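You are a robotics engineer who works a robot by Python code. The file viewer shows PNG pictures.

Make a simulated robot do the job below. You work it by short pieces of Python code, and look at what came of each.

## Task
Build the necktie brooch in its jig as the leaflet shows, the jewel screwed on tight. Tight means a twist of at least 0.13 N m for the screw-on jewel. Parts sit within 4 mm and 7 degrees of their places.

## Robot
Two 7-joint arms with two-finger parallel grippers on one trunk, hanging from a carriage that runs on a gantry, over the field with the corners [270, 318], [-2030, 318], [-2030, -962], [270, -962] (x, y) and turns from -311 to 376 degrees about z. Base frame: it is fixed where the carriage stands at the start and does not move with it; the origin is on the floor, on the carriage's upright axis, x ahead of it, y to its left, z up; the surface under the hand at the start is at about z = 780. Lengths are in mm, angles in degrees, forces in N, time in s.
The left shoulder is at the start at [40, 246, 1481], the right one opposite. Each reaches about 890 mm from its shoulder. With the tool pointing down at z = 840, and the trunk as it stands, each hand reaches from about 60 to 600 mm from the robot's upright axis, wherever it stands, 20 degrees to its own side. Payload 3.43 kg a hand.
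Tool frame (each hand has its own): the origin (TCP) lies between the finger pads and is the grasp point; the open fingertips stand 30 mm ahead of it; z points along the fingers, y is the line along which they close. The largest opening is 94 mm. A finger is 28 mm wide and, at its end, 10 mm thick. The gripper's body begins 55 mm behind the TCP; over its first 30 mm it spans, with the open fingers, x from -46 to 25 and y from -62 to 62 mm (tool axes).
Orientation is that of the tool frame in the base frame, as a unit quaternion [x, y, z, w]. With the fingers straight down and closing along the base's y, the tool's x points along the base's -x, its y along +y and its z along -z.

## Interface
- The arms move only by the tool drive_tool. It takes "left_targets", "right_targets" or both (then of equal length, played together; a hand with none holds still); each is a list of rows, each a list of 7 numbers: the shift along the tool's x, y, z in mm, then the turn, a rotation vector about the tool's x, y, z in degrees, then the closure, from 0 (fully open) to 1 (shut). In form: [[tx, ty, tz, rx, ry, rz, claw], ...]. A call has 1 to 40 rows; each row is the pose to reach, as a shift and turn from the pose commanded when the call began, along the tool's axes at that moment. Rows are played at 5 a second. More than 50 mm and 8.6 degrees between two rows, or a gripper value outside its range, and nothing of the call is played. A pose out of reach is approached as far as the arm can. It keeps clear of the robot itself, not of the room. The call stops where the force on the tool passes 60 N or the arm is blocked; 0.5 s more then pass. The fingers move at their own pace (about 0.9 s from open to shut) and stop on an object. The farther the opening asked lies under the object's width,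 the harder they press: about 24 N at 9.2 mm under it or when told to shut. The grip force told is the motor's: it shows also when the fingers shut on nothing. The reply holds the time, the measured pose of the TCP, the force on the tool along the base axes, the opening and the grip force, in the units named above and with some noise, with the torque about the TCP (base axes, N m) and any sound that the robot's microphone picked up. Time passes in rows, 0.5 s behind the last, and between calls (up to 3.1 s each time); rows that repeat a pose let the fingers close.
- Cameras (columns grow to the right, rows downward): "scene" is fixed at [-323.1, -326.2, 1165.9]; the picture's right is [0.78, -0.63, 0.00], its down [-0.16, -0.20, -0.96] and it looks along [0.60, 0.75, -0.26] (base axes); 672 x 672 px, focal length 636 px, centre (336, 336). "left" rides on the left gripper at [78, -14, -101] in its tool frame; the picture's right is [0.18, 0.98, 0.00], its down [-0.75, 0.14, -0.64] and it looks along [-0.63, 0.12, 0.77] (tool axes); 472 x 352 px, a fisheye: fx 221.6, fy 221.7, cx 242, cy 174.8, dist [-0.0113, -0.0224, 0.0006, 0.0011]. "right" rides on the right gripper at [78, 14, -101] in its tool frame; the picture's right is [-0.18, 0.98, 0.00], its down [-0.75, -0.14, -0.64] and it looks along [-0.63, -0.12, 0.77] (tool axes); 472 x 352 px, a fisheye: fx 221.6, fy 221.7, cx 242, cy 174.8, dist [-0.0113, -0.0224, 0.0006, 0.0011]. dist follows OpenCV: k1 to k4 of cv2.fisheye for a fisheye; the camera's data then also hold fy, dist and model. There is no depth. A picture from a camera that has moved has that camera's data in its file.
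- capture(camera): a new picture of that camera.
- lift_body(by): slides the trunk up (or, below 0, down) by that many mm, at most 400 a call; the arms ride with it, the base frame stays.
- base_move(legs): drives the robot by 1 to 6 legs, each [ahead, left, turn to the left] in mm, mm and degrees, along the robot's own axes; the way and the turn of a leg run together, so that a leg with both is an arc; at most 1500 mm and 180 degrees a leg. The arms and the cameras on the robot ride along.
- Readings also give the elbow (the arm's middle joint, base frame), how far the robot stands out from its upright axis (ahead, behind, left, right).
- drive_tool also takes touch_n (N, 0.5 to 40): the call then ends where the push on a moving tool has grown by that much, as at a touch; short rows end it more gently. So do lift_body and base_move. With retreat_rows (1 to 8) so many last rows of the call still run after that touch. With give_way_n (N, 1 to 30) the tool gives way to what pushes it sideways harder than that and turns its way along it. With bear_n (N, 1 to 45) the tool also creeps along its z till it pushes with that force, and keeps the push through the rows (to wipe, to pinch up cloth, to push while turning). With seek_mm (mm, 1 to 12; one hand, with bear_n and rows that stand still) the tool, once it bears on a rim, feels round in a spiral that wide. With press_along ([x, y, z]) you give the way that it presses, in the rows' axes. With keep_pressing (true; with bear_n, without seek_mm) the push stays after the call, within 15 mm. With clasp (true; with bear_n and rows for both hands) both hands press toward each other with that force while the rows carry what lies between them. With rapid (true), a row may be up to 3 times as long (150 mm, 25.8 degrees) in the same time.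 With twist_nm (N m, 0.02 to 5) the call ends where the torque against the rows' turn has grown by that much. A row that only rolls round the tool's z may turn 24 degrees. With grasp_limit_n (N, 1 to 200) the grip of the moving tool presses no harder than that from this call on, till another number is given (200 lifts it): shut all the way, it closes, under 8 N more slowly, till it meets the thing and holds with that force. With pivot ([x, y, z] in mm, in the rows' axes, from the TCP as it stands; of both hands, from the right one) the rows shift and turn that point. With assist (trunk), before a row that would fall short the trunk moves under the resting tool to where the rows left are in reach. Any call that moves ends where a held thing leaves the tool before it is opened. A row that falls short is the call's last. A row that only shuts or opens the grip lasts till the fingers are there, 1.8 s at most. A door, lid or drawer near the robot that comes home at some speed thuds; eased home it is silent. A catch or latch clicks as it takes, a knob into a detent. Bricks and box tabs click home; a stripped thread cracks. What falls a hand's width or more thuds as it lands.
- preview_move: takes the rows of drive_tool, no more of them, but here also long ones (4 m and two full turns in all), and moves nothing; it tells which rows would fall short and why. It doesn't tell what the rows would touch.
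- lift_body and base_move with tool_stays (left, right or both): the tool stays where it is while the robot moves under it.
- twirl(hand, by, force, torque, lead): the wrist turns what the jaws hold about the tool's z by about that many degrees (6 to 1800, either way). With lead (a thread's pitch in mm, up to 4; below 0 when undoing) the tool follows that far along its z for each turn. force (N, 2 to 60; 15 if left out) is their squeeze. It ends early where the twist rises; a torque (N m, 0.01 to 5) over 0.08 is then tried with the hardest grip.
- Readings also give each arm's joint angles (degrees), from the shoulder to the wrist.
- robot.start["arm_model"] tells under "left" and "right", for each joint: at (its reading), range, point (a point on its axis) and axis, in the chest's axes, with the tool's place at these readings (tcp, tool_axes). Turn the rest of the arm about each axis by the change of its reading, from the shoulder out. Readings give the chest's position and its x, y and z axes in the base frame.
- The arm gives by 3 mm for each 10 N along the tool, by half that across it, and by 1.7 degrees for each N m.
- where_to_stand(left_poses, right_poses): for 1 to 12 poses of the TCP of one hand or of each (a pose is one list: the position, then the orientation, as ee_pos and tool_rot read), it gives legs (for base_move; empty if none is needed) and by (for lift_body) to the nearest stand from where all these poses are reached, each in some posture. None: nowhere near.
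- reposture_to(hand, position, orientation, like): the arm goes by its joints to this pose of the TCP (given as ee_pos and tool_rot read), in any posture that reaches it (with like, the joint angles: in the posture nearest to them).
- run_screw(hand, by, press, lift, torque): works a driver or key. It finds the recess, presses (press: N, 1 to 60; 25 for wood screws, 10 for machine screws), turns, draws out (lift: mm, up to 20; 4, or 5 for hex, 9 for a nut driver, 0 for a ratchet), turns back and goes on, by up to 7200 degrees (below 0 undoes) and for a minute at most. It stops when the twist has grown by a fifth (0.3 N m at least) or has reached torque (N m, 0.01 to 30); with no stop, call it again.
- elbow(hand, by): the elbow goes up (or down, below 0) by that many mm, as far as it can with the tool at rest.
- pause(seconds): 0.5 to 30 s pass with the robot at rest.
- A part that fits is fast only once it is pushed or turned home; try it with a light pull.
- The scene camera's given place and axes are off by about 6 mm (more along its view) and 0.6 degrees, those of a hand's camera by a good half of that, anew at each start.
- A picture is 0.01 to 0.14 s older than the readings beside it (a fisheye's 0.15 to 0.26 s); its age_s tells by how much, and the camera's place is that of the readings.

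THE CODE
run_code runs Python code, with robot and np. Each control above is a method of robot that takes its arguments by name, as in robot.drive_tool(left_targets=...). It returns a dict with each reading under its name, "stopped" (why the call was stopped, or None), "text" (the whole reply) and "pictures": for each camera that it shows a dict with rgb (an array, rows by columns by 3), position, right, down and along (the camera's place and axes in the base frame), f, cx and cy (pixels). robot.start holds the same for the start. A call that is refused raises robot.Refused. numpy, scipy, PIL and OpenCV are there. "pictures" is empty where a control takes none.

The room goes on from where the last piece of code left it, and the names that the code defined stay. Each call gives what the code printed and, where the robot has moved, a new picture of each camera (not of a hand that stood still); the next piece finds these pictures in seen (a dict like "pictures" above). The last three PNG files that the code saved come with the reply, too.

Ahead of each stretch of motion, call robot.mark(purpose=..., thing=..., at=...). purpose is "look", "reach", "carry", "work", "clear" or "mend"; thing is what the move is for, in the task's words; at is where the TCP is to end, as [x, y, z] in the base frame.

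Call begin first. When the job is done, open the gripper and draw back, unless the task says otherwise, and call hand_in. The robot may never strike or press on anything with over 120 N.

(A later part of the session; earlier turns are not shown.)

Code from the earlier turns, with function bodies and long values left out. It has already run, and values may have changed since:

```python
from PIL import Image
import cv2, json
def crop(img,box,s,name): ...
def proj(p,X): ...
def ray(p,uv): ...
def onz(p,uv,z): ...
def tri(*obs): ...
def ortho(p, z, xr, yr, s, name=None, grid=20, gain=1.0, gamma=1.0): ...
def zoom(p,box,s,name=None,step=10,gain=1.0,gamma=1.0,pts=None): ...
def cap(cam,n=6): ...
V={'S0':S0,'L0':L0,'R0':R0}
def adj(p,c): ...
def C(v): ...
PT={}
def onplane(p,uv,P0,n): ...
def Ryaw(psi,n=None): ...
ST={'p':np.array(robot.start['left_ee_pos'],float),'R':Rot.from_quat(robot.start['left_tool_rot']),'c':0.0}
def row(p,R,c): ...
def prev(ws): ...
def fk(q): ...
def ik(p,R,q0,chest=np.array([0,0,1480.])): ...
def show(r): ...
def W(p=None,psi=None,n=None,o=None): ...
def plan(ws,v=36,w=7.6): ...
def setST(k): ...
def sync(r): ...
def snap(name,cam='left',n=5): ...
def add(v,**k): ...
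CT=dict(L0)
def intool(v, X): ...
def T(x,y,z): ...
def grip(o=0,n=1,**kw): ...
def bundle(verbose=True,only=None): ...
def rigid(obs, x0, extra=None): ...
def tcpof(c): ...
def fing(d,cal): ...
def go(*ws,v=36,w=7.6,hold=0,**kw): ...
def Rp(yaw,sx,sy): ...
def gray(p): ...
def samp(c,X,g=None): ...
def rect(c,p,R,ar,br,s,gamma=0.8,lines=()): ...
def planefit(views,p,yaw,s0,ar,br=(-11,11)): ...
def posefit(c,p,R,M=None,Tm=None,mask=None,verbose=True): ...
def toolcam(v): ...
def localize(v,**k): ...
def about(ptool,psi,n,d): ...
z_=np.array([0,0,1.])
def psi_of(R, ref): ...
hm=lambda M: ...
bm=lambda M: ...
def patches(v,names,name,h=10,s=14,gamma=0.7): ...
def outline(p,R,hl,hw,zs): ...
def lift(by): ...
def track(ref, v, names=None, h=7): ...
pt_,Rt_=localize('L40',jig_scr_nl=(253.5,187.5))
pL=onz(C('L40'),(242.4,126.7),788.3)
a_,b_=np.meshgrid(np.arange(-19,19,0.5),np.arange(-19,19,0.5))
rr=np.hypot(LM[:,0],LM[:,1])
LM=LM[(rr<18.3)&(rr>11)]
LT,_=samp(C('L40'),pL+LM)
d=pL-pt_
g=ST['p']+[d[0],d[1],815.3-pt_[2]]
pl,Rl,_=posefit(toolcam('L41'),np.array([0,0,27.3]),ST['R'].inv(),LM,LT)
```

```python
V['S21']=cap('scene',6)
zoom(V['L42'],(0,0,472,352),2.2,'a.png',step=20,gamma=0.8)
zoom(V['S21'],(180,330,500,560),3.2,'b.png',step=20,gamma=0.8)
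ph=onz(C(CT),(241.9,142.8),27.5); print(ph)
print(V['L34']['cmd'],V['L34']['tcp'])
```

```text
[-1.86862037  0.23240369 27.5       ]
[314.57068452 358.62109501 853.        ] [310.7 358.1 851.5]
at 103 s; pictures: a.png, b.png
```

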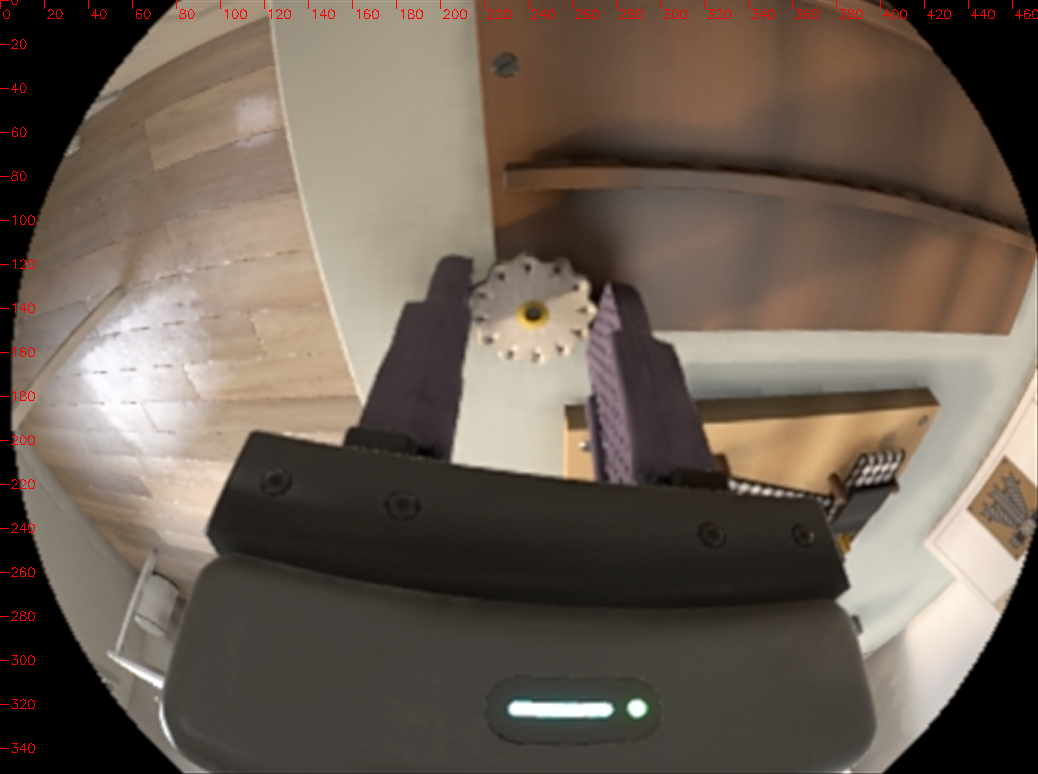

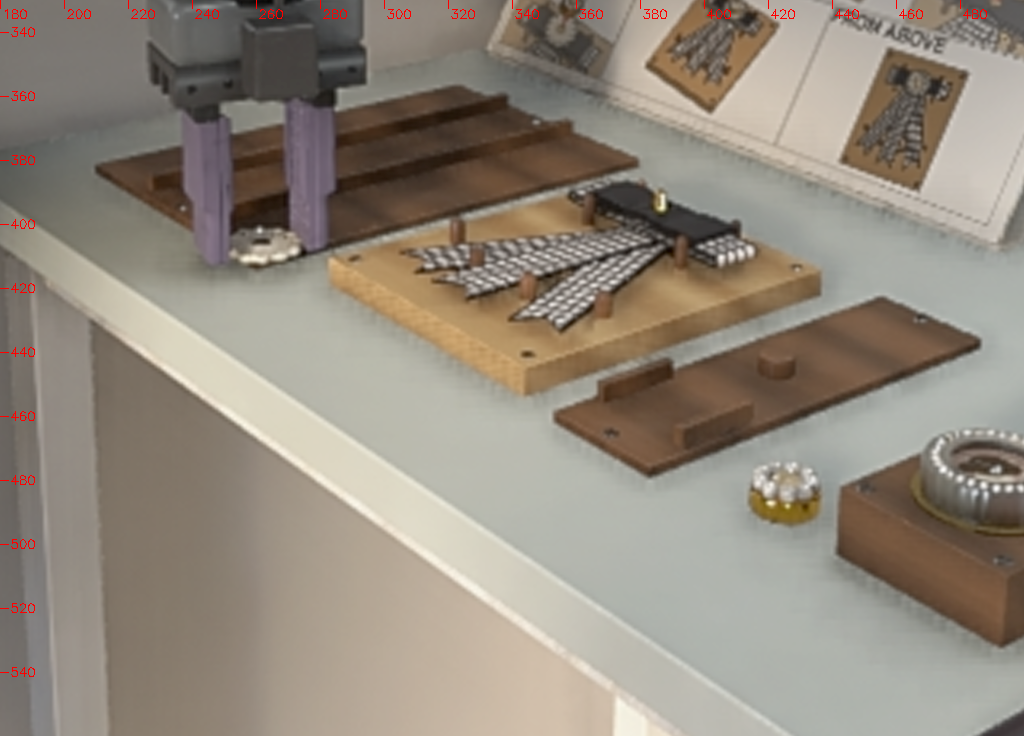

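```python
tgt=np.array([315.1,357.3,0])-Ryaw(-90,z_).apply(ph)*[1,1,0]+[-0.7,0.4,853]
print(tgt)
robot.mark(purpose='carry',thing='lace disc',at=[float(tgt[0]),float(tgt[1]),840.5])
p0=ST['p'].copy()
r=go(W(p0+[0,0,8]),W(p0+[4,-3,26]),W(p0+[25,-20,42],-101),W(tgt+[-22,17,7],-91),W(tgt+[-6,4,3],-90),W(tgt+[-1,0.7,1]),W(tgt),v=28,hold=2)
snap('L43'); V['S22']=cap('scene',6)
pt_,Rt_=track('L34','L43')
zoom(V['L43'],(190,90,300,190),9,'a.png',gamma=0.8,pts=[(241.9,142.8)])
zoom(V['S22'],(340,350,440,430),10,'b.png',gamma=0.8)
print(pt_+Rt_.apply(ph))
```

```text
[314.16759631 359.56862037 853.        ]
12 rows stopped None | t 105.9 pos [313.3 360.  851.8] err [-0.9  0.4 -1.2] rot err [-0.08  0.24 -0.32] F [-0.4, 0.3, 0.0] T [0.01, 0.02, 0.04] open 38.7 grip 9.4 q [-0.1, 50.6, -25.5, 99.0, -71.8, -42.7, 10.8] elbow [68.2, 498.5, 1187.4] chest [-0.6, -0.5, 1411.5]
   left_mean force : [0.2, 0.05, 0.01]
   right_mean force : [0.29, 0.04, -0.55]
   left joints allow a turn about the tool's z of : [190.0, -170.0]
tracked ['jig_scr_nr', 'jig_scr_fl', 'bb_fr', 'jig_scr_nl', 'pA', 'pB', 'pC', 'pD']
L43 vc [-0.59 -0.2   1.25 -0.   -0.05 -0.05] res [-0.2 -0.3  0.  -0.  -0.1 -0.1 -0.   0.  -0.1  0.   0.   0.1  0.3  0.3
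  0.  -0. ] tcp [313.9 360.  851.3] -reading [ 0.6 -0.  -0.5] -cmd [-0.2  0.4 -1.7] rot-cmd [ 0.02  0.27 -0.08]
[314.04210898 358.11794045 823.81382386]
at 106 s; pictures: scene, left, a.png, b.png
```

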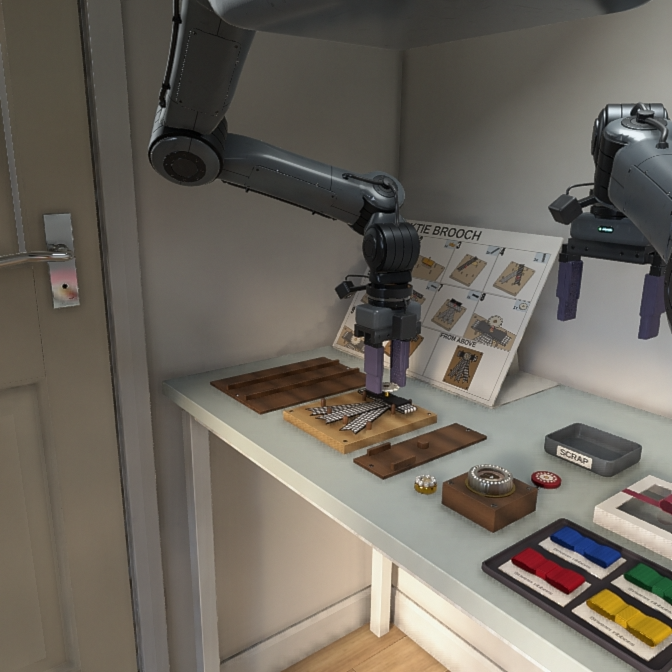

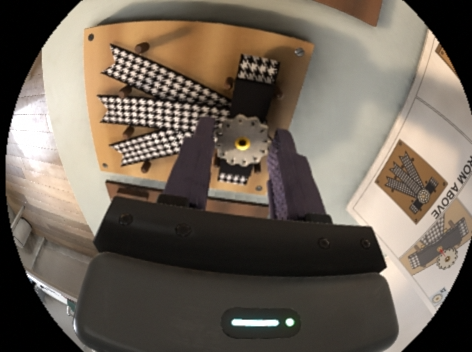

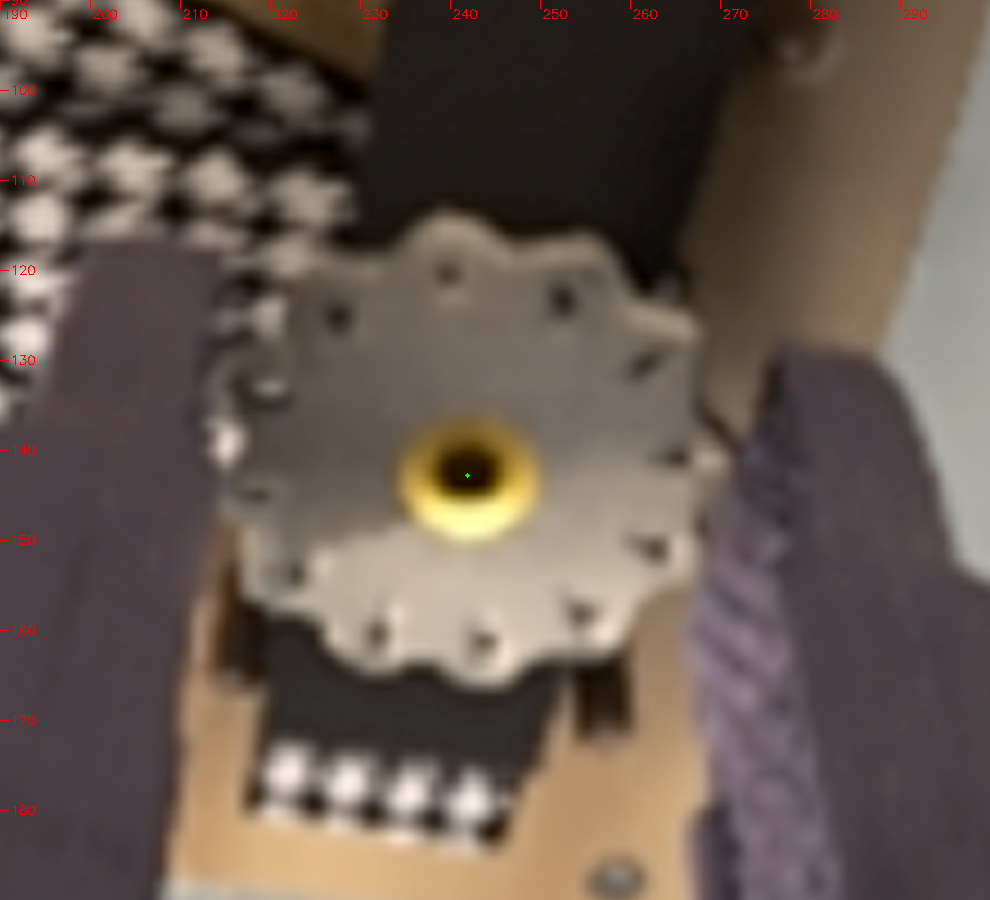

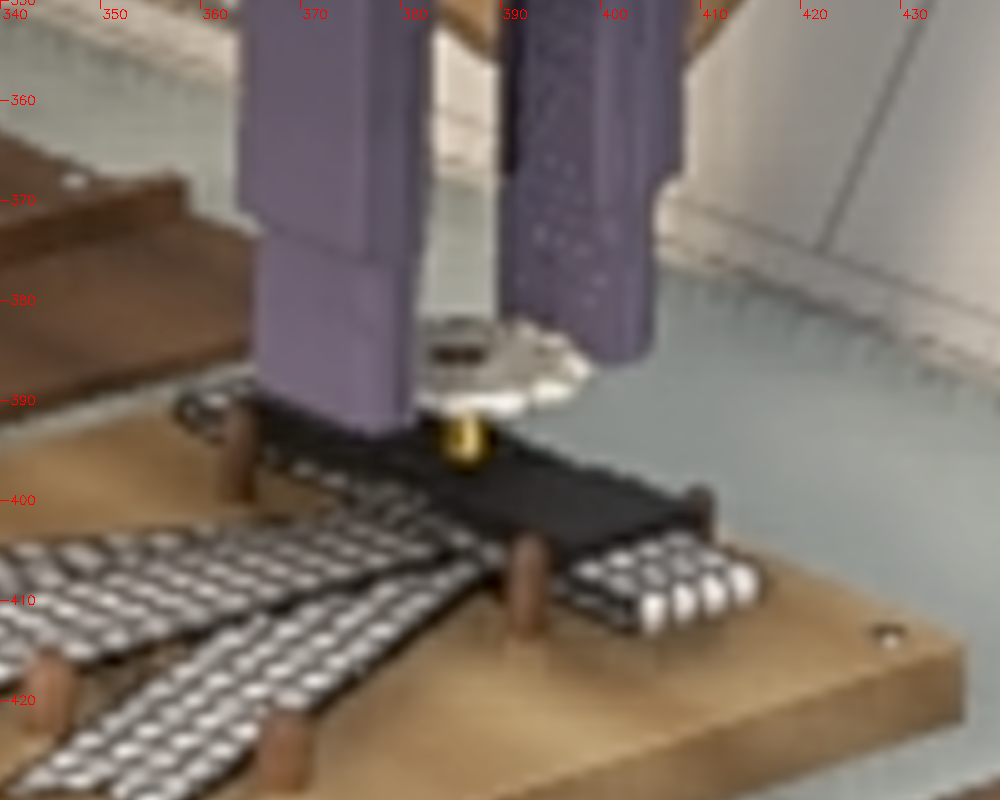

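```python
cs=C('S22'); cl=C('L43')
for z in (823,823.8,824.6,825.4):
    X=onz(cl,(242.1,143.3),z); print(z,X.round(2),proj(cs,X).round(2))
print('post',proj(cs,np.array([315.1,357.3,818.5])),proj(cs,np.array([315.1,357.3,812])))
a=np.linspace(0,2*np.pi,24,endpoint=False)
X=onz(cl,(242.1,143.3),823.8)
ring=lambda X,r:X+np.stack([r*np.cos(a),r*np.sin(a),0*a],1)
zoom(V['S22'],(370,372,410,402),24,'b.png',gamma=1.0,step=2,pts=np.vstack([proj(cs,ring(X,20)),proj(cs,ring(X,5.3)),proj(cs,np.array([[315.1,357.3,818.5],[315.1,357.3,812]]))]))
zoom(V['S22'],(370,372,410,402),24,'c.png',gamma=1.0,step=2)
zoom(V['L43'],(205,108,280,175),13,'a.png',gamma=0.8,pts=np.vstack([proj(cl,ring(X,20)),proj(cl,ring(X,5.3)),proj(cl,ring(X,16))]))
```

```text
823 [314.33 357.25 823.  ] [386.25 387.03]
823.8 [314.25 357.74 823.8 ] [386.01 386.47]
824.6 [314.17 358.23 824.6 ] [385.78 385.91]
825.4 [314.08 358.72 825.4 ] [385.54 385.35]
post [386.50475255 389.62668588] [386.37706281 393.53215082]
at 106 s; pictures: b.png, c.png, a.png
```

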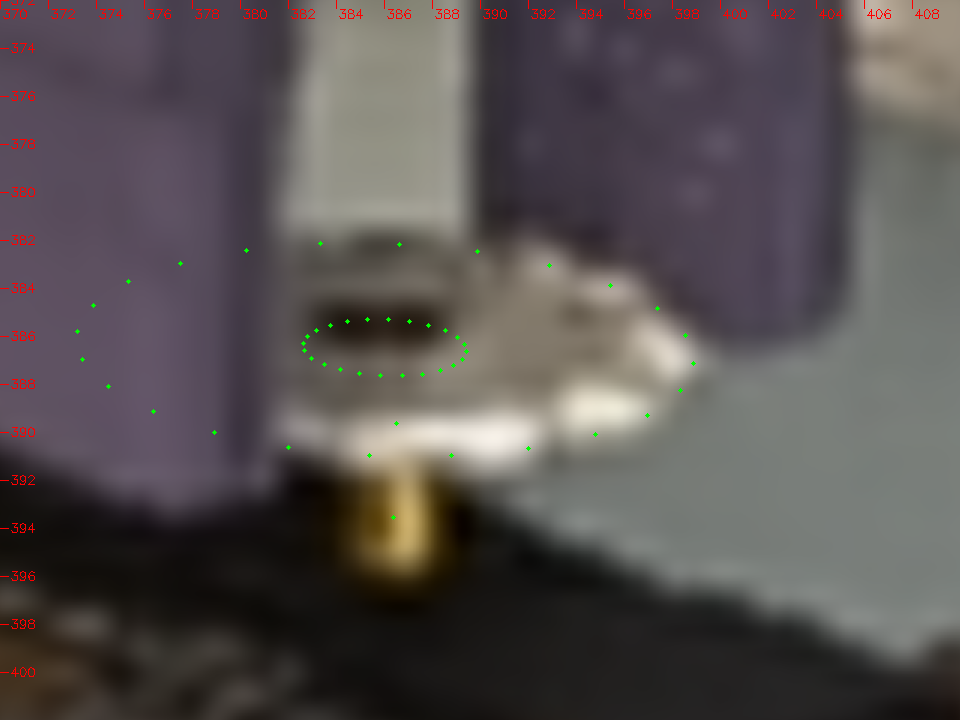

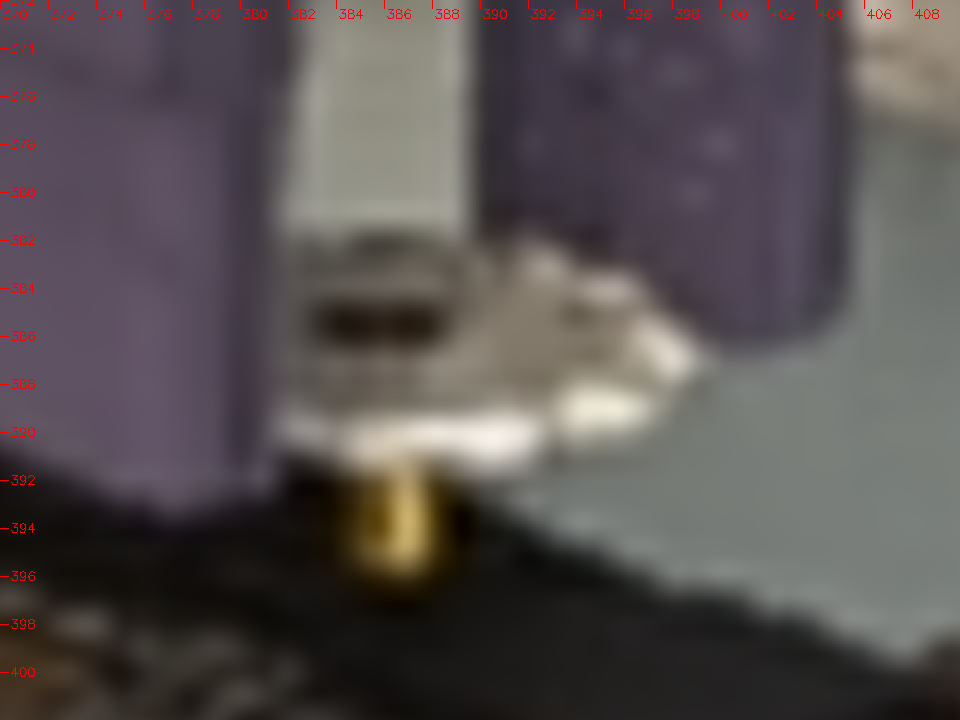

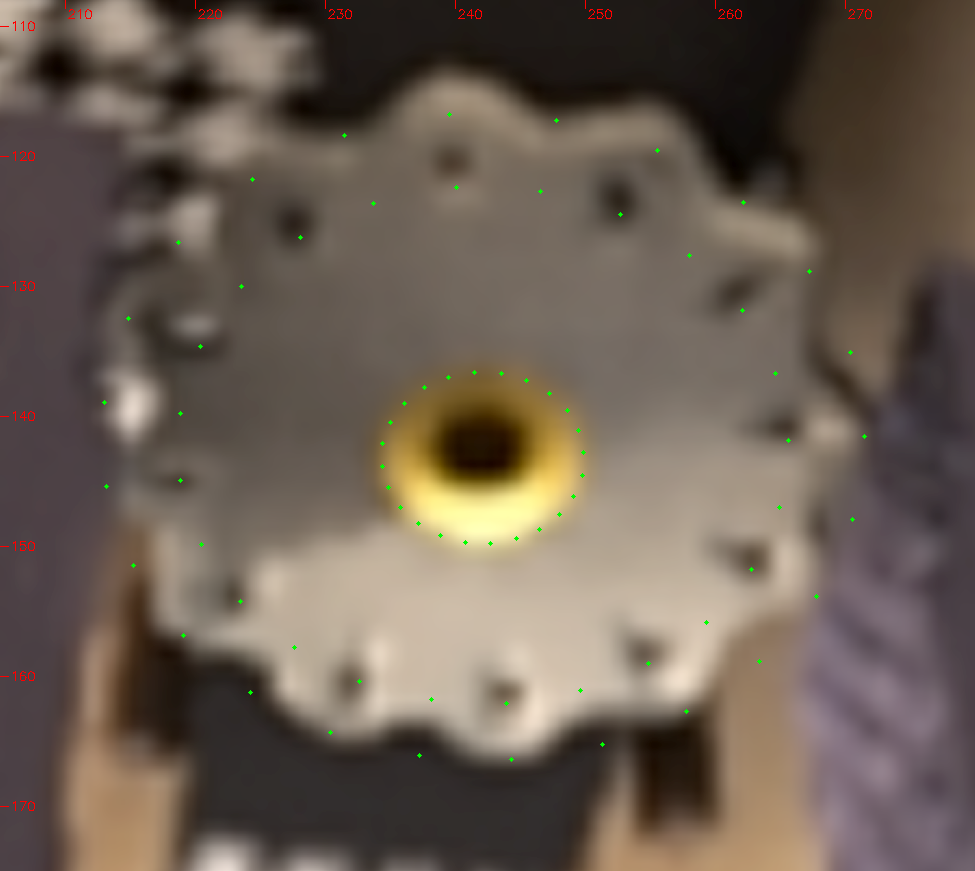

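```python
ph=Rt_.inv().apply(np.array([314.15,358.4,824.9])-pt_); print(ph)
p0=ST['p'].copy()
r=go(W(p0+[0.65,-0.85,-2.8]),v=2,hold=1)
snap('L44'); V['S23']=cap('scene',6)
pt_,Rt_=track('L34','L44'); e=pt_+Rt_.apply(ph); print(e)
cs=C('S23')
zoom(V['S23'],(370,372,410,402),24,'b.png',gamma=1.0,step=2,pts=np.vstack([proj(cs,ring(e,5.3)),proj(cs,np.array([[315.1,357.3,818.5],[315.1,357.3,812]]))]))
zoom(V['L44'],(205,108,280,175),13,'a.png',gamma=0.8,pts=proj(C('L44'),np.array([[315.1,357.3,818.5]])))
```

```text
[-1.58596222  0.33473944 26.41344194]
4 rows stopped None | t 107.0 pos [314.4 358.3 849.1] err [-0.4 -0.4 -1.1] rot err [-0.    0.16 -0.16] F [0.0, -1.2, 0.4] T [-0.03, 0.01, -0.01] open 38.7 grip 9.4 q [0.0, 50.3, -25.8, 98.5, -71.4, -42.9, 10.4] elbow [66.7, 500.5, 1183.8] chest [-0.6, -0.4, 1411.5]
   left joints allow a turn about the tool's z of : [190.0, -170.0]
tracked ['jig_scr_nr', 'bb_fr', 'jig_scr_nl', 'pA', 'pB', 'pC', 'pD']
L44 vc [-0.29 -0.13  0.09  0.04 -0.04 -0.02] res [-0.1 -0.4 -0.  -0.1 -0.1 -0.  -0.1  0.2  0.1  0.1  0.2  0.3  0.  -0.1] tcp [315.  358.4 848.9] -reading [ 0.6  0.1 -0.2] -cmd [ 0.2 -0.3 -1.3] rot-cmd [-0.03  0.19 -0.09]
[315.28663822 356.82191698 822.52532819]
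at 107 s; pictures: scene, b.png, a.png
```

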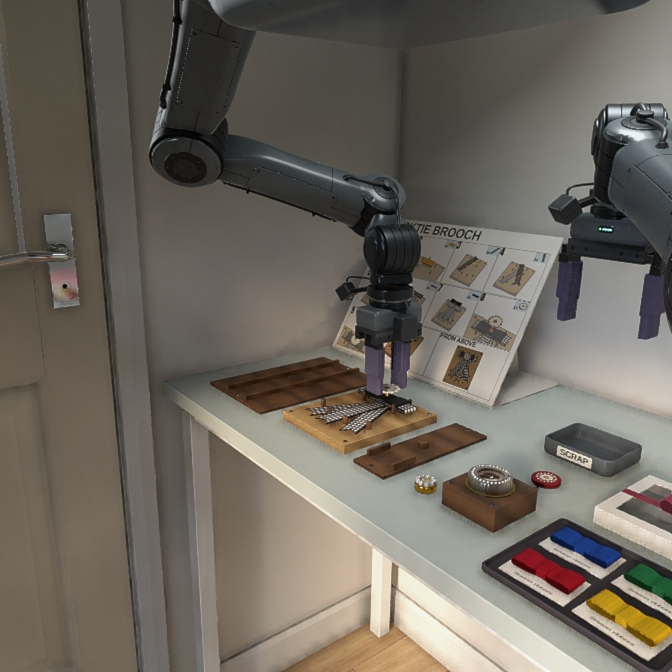

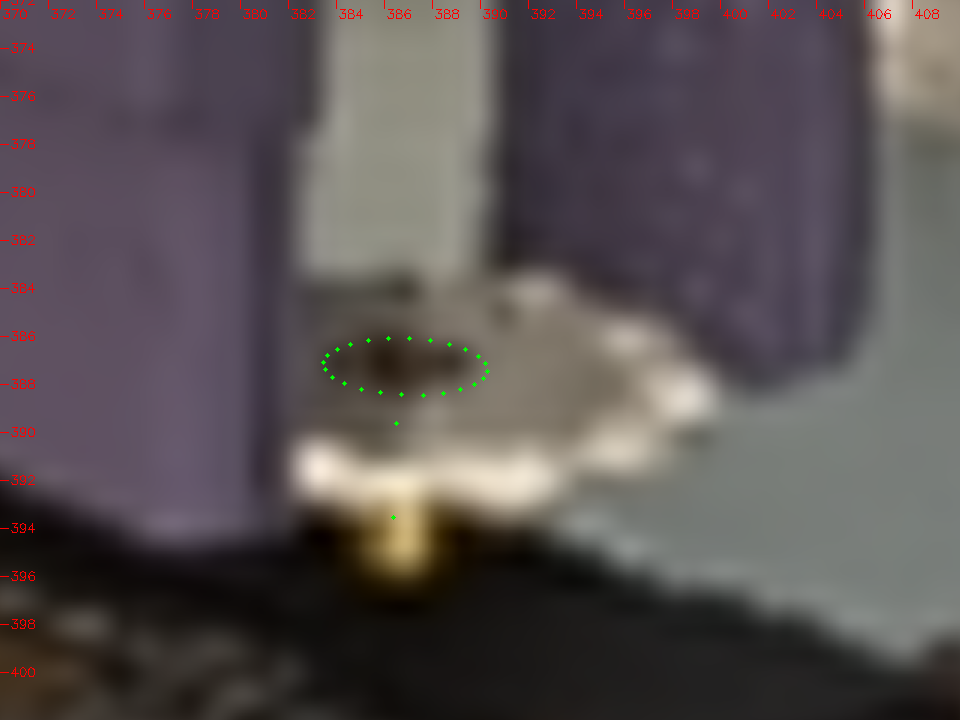

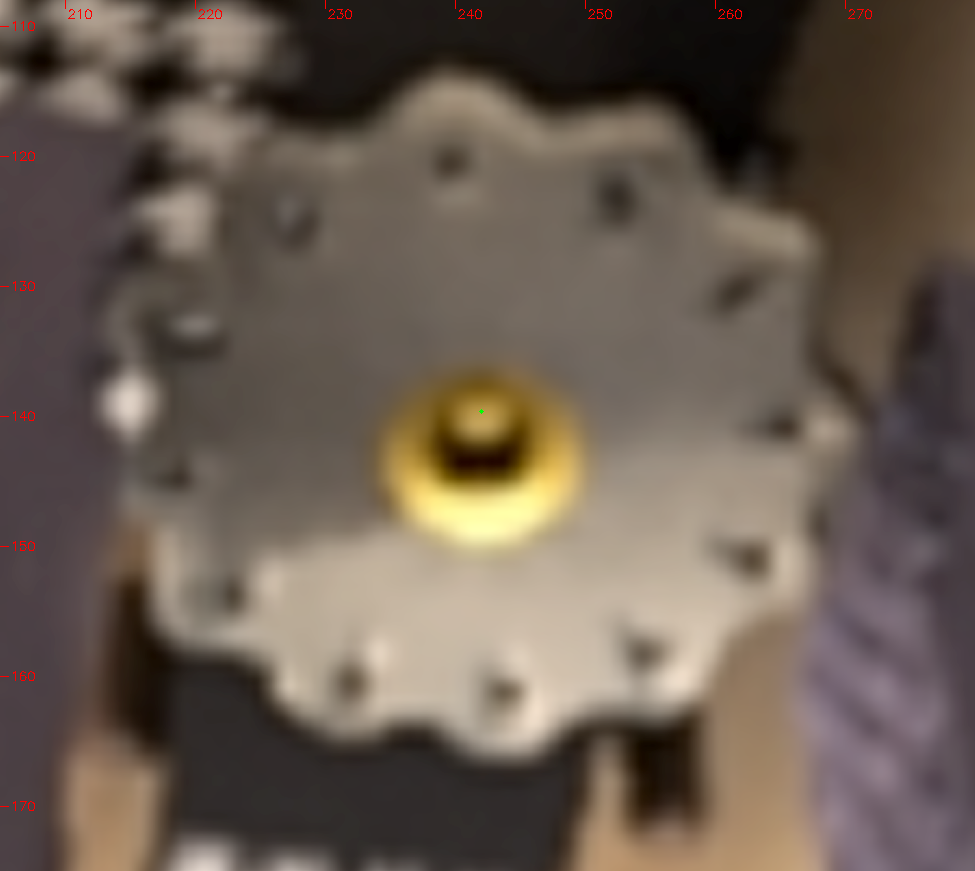

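```python
p0=ST['p'].copy()
r=go(W(p0+[-0.1,0.2,-1.5]),W(p0+[-0.1,0.2,-9.3]),v=2,touch_n=2.5)
snap('L45'); V['S24']=cap('scene',6)
pt_,Rt_=track('L34','L45'); e=pt_+Rt_.apply(ph); print(e)
cs=C('S24')
zoom(V['S24'],(366,376,410,408),22,'b.png',gamma=1.0,step=2,pts=np.vstack([proj(cs,np.array([[315.1,357.3,818.5],e]))]))
zoom(V['L45'],(205,108,280,175),13,'a.png',gamma=0.8,pts=proj(C('L45'),np.array([[315.1,357.3,818.5]])))
```

```text
6 rows stopped stopped in row 6 (left hand): the force on the tool changed by as much as was asked; the commanded pose now lies on the row's line, as far along as the tool got | t 108.9 pos [314.8 358.1 839.7] err [ 0.1 -0.8 -1.2] rot err [-0.    0.16 -0.16] F [0.2, -0.6, 0.5] T [-0.01, 0.03, 0.02] open 38.7 grip 8.9 q [0.0, 49.7, -26.5, 96.9, -69.4, -43.1, 8.4] elbow [66.2, 494.0, 1179.6] chest [-0.6, -0.4, 1411.5]
   left joints allow a turn about the tool's z of : [190.0, -180.0]
   stopped in row 6 (left hand) : the force on the tool changed by as much as was asked; the commanded pose now lies on the row's line, as far along as the tool got
tracked ['jig_scr_nr', 'bb_fr', 'jig_scr_nl', 'pA', 'pB', 'pC', 'pD']
L45 vc [ 0.74 -0.44  0.41 -0.02  0.1  -0.02] res [-0.1 -0.3 -0.1 -0.1  0.1 -0.2 -0.1  0.3  0.2  0.2  0.1  0.3 -0.1 -0.2] tcp [315.  358.1 839.6] -reading [ 0.2  0.  -0.1] -cmd [ 0.3 -0.8 -1.3] rot-cmd [ 0.06  0.1  -0.07]
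[315.33567927 356.54444556 813.16882988]
at 109 s; pictures: scene, left, b.png, a.png
```

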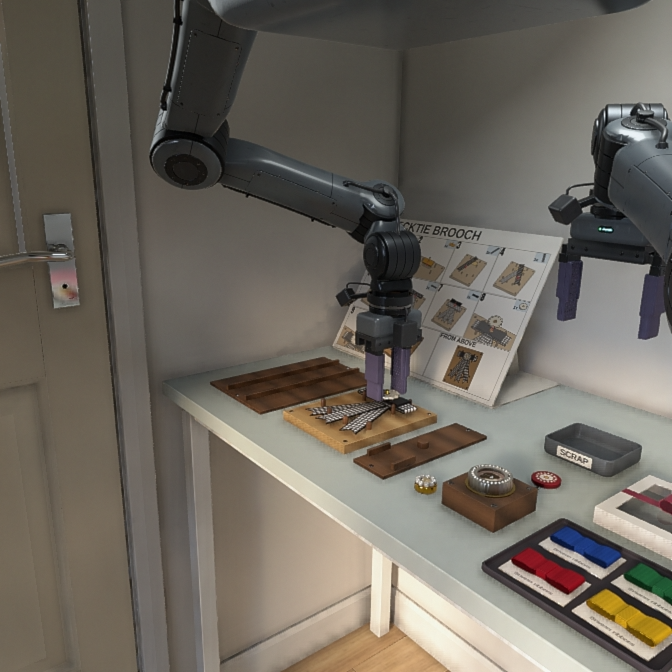

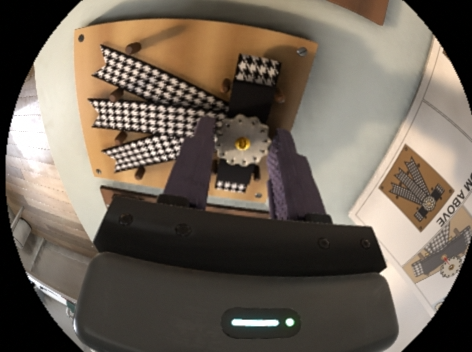

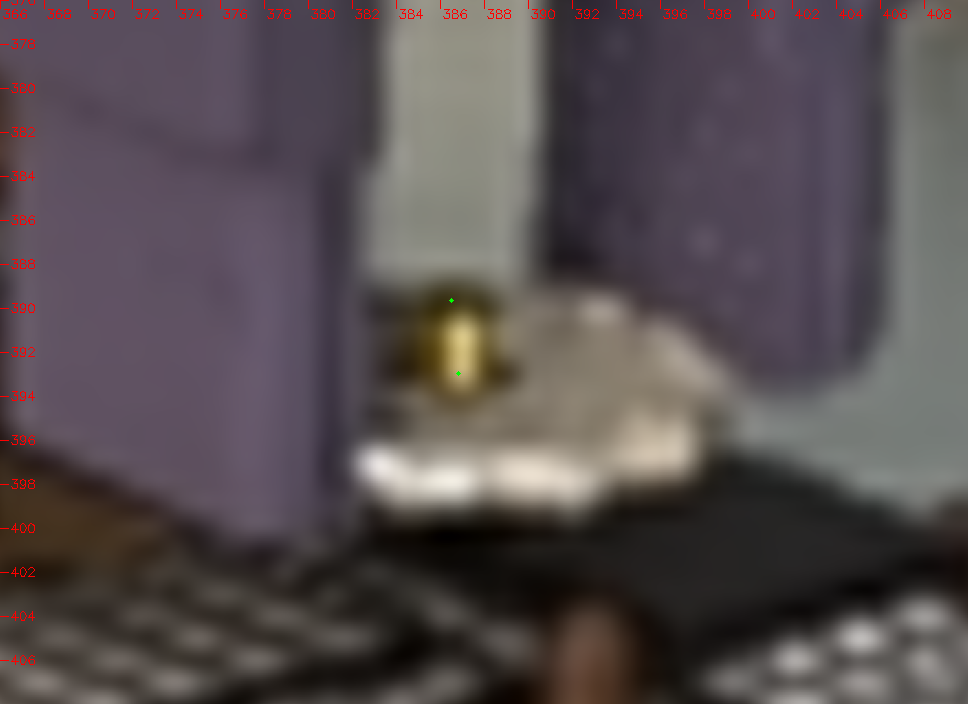

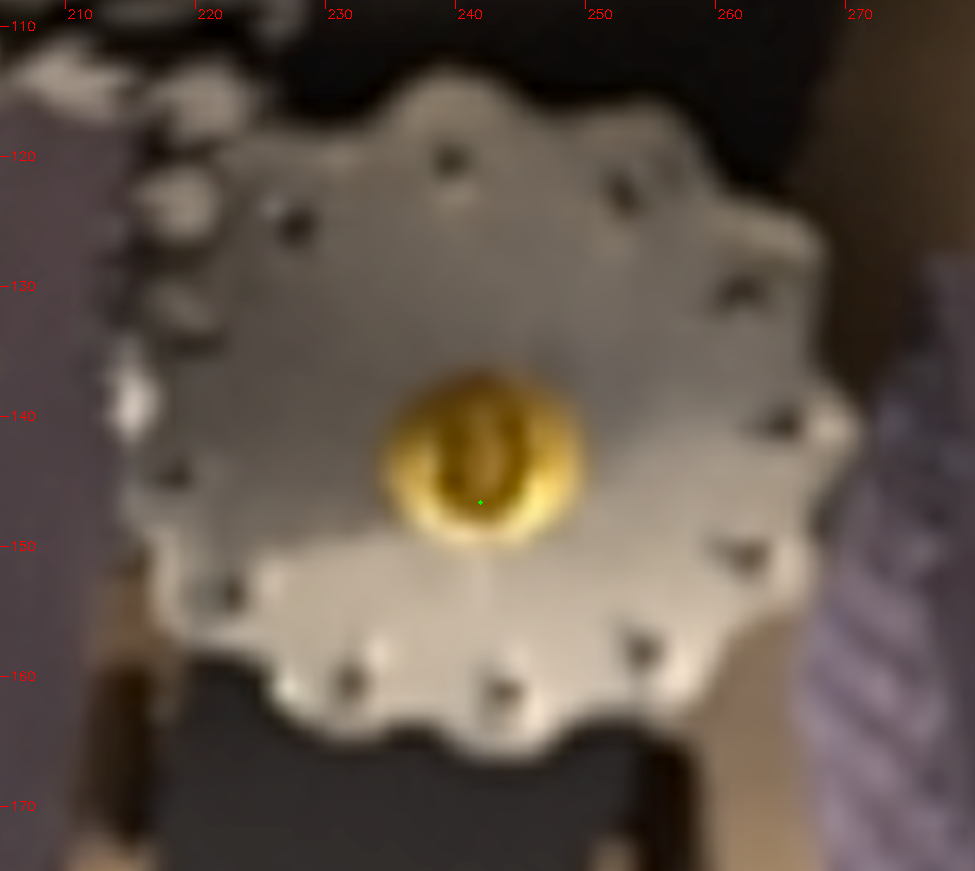

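```python
V['S24']=cap('scene',12); cs=C('S24')
zoom(V['S24'],(405,466,447,502),22,'a.png',gamma=0.9,step=2)
zoom(V['S24'],(400,280,540,410),7,'b.png',gamma=0.9,step=10)
ortho(cs,780,(130,300),(40,270),4.5,'c.png',grid=10)
```

```text
at 109 s; pictures: a.png, b.png, c.png
```

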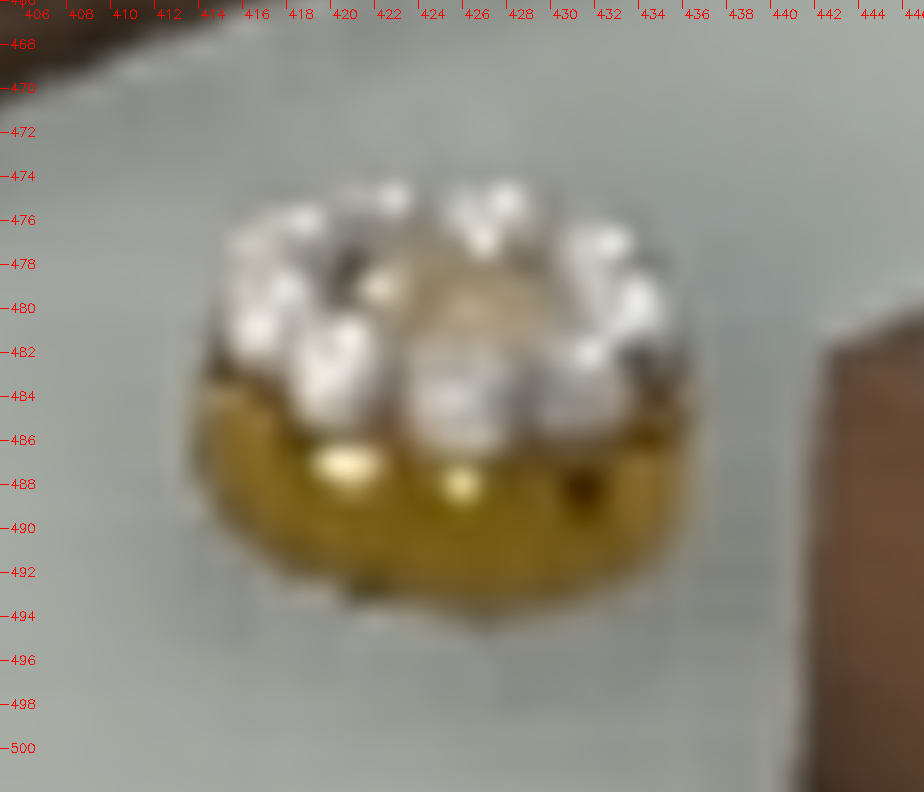

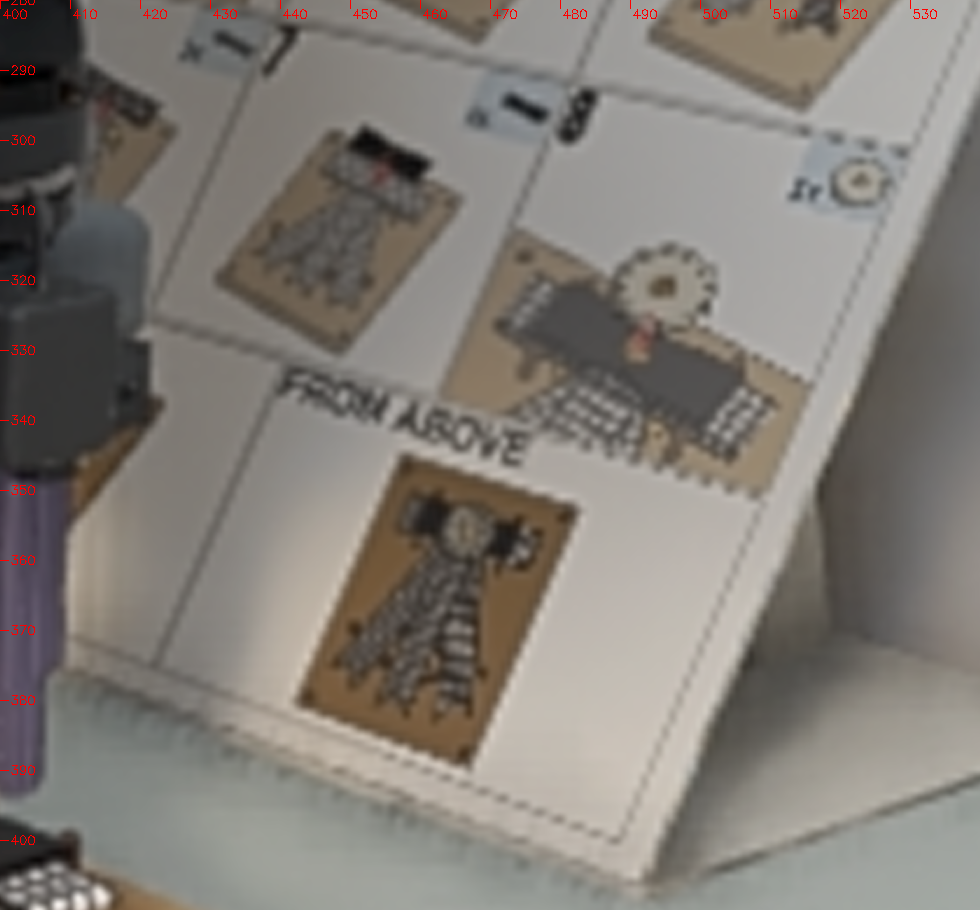

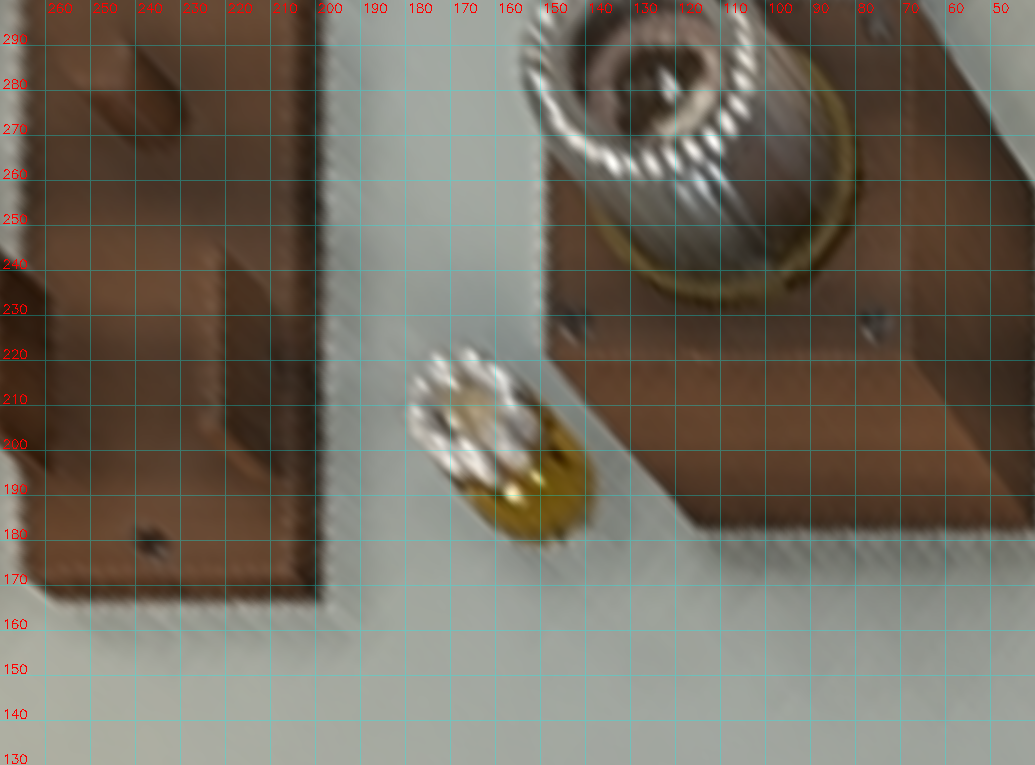

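```python
J=np.array([191.8,151.2,780])
a=np.linspace(0,2*np.pi,36,endpoint=False)
ims=[]
for k in V:
    if k[0]=='S' : continue
    try: c=C(k)
    except Exception as ex: continue
    d=J-c['position']; ang=np.degrees(np.arccos(d@c['along']/np.linalg.norm(d)))
    u=proj(c,J+[0,0,5])
    if ang<62 and 5<u[0]<467 and 5<u[1]<(200 if 90<u[0]<400 else 345):
        print(k,u.round(),round(np.linalg.norm(d)))
        im=zoom(V[k],(u[0]-22,u[1]-22,u[0]+22.01,u[1]+22.01),7,None,step=0,gamma=0.8,pts=proj(c,ring(J,13))[::2])[:308,:308].copy(); cv2.putText(im,k,(3,15),0,.5,(255,0,0),1); ims.append(im)
while len(ims)%4: ims.append(ims[0]*0)
Image.fromarray(np.vstack([np.hstack(ims[i:i+4]) for i in range(0,len(ims),4)])).save('b.png')
zoom(V['S24'],(405,466,447,502),22,'a.png',gamma=0.9,step=2,pts=np.vstack([proj(cs,ring(J,13)),proj(cs,ring(J+[0,0,8],13))]))
```

```text
L0 [59. 91.] 521
L1 [ 78. 166.] 449
L14 [35. 76.] 289
L21 [433. 293.] 474
L22 [435. 302.] 472
at 109 s; pictures: b.png, a.png
```

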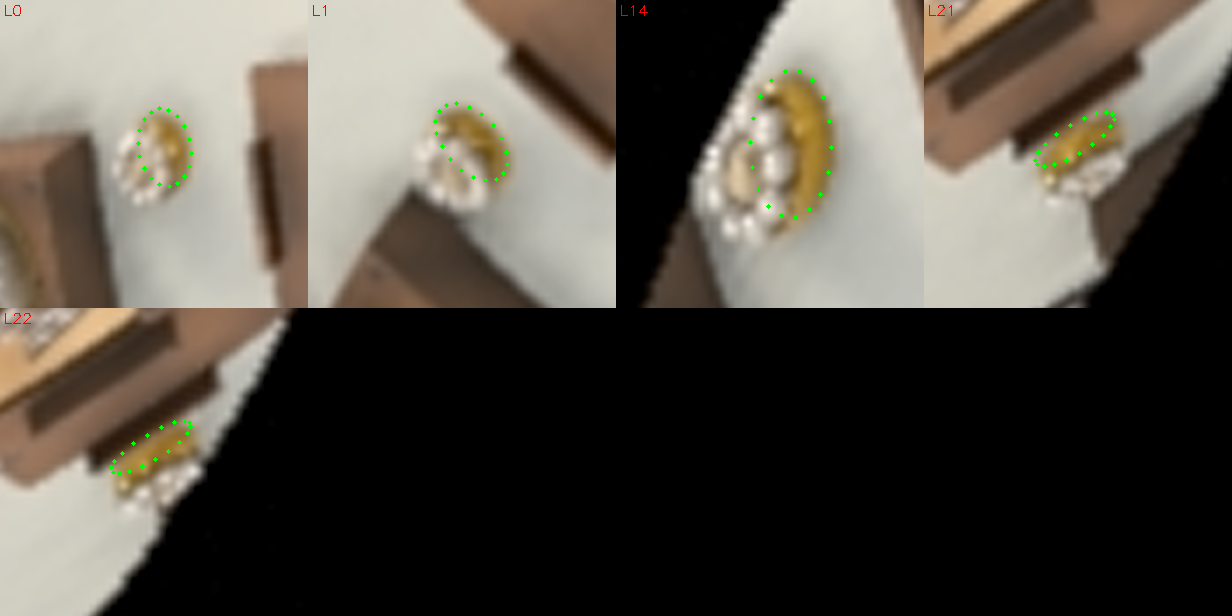

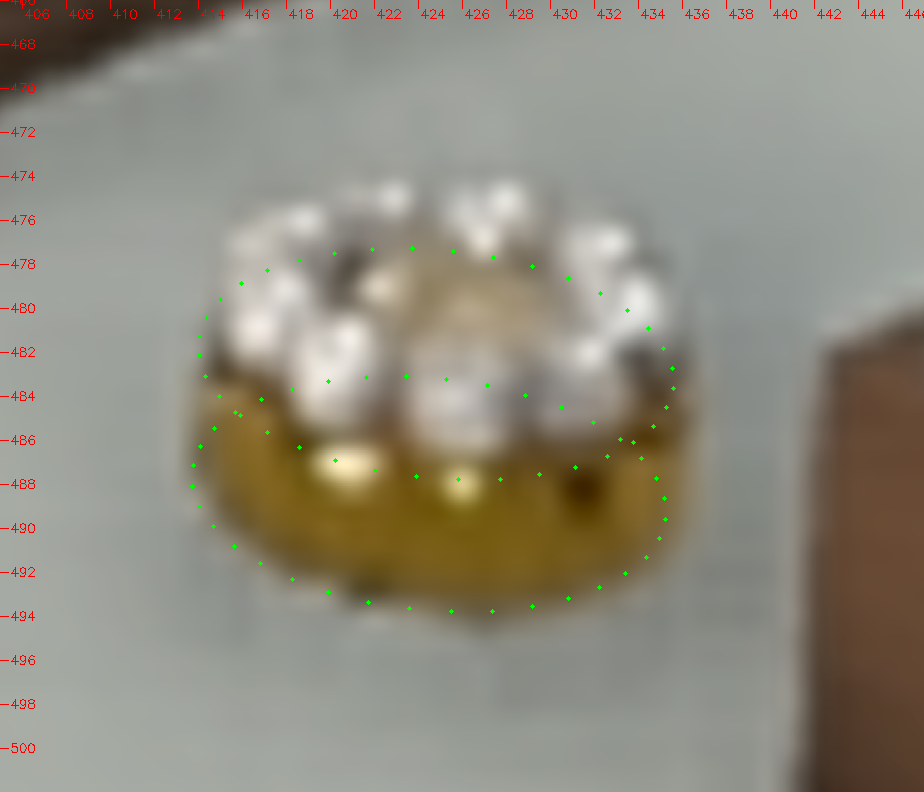

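```python
J=np.array([192.2,151.0,780])
p0=ST['p'].copy()
robot.mark(purpose='clear',thing='lace disc',at=[float(p0[0]),float(p0[1]),float(p0[2]+20)])
r=grip(47)
robot.mark(purpose='reach',thing='screw-on jewel',at=[191.6,151.2,812.5])
tgt=np.array([191.6,151.2,826])
r=go(W(p0+[0,0,8]),W(p0+[-1,-4,22]),W(p0+[-14,-28,31]),W(tgt+[16,28,30],o=42),W(tgt+[3,6,14]),W(tgt+[0,0,4]),W(tgt),v=32,hold=1)
snap('L46'); V['S25']=cap('scene',8)
cl=C('L46')
zoom(V['L46'],(195,85,290,175),10,'a.png',gamma=0.8,pts=np.vstack([proj(cl,ring(J,13.2))]))
zoom(V['S25'],(340,370,440,430),10,'b.png',gamma=0.8)
```

```text
stopped None | t 109.7 pos [314.8 358.1 839.7] err [ 0.1 -0.8 -1.2] rot err [-0.    0.16 -0.32] F [-0.5, 0.3, -0.1] T [-0.01, -0.02, 0.02] open 46.9 grip 0.0 q [0.0, 49.7, -26.5, 96.9, -69.4, -43.1, 8.4] elbow [66.2, 494.0, 1179.6] chest [-0.6, -0.4, 1411.5]
   left_mean force : [0.21, -0.32, 0.39]
   right_mean force : [-0.42, 0.19, -0.04]
   left joints allow a turn about the tool's z of : [190.0, -180.0]
12 rows stopped None | t 112.3 pos [189.8 152.1 825.3] err [-1.8  0.9 -0.7] rot err [ 0.41  0.08 -0.32] F [-0.6, -0.1, -0.1] T [0.0, 0.0, 0.0] open 43.9 grip 0.1 q [4.9, 38.0, -58.8, 109.6, -64.6, -64.5, 35.5] elbow [80.7, 434.5, 1131.6] chest [-0.6, -0.3, 1411.4]
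   left joints allow a turn about the tool's z of : [260.0, -310.0]
at 112 s; pictures: scene, left, a.png, b.png
```

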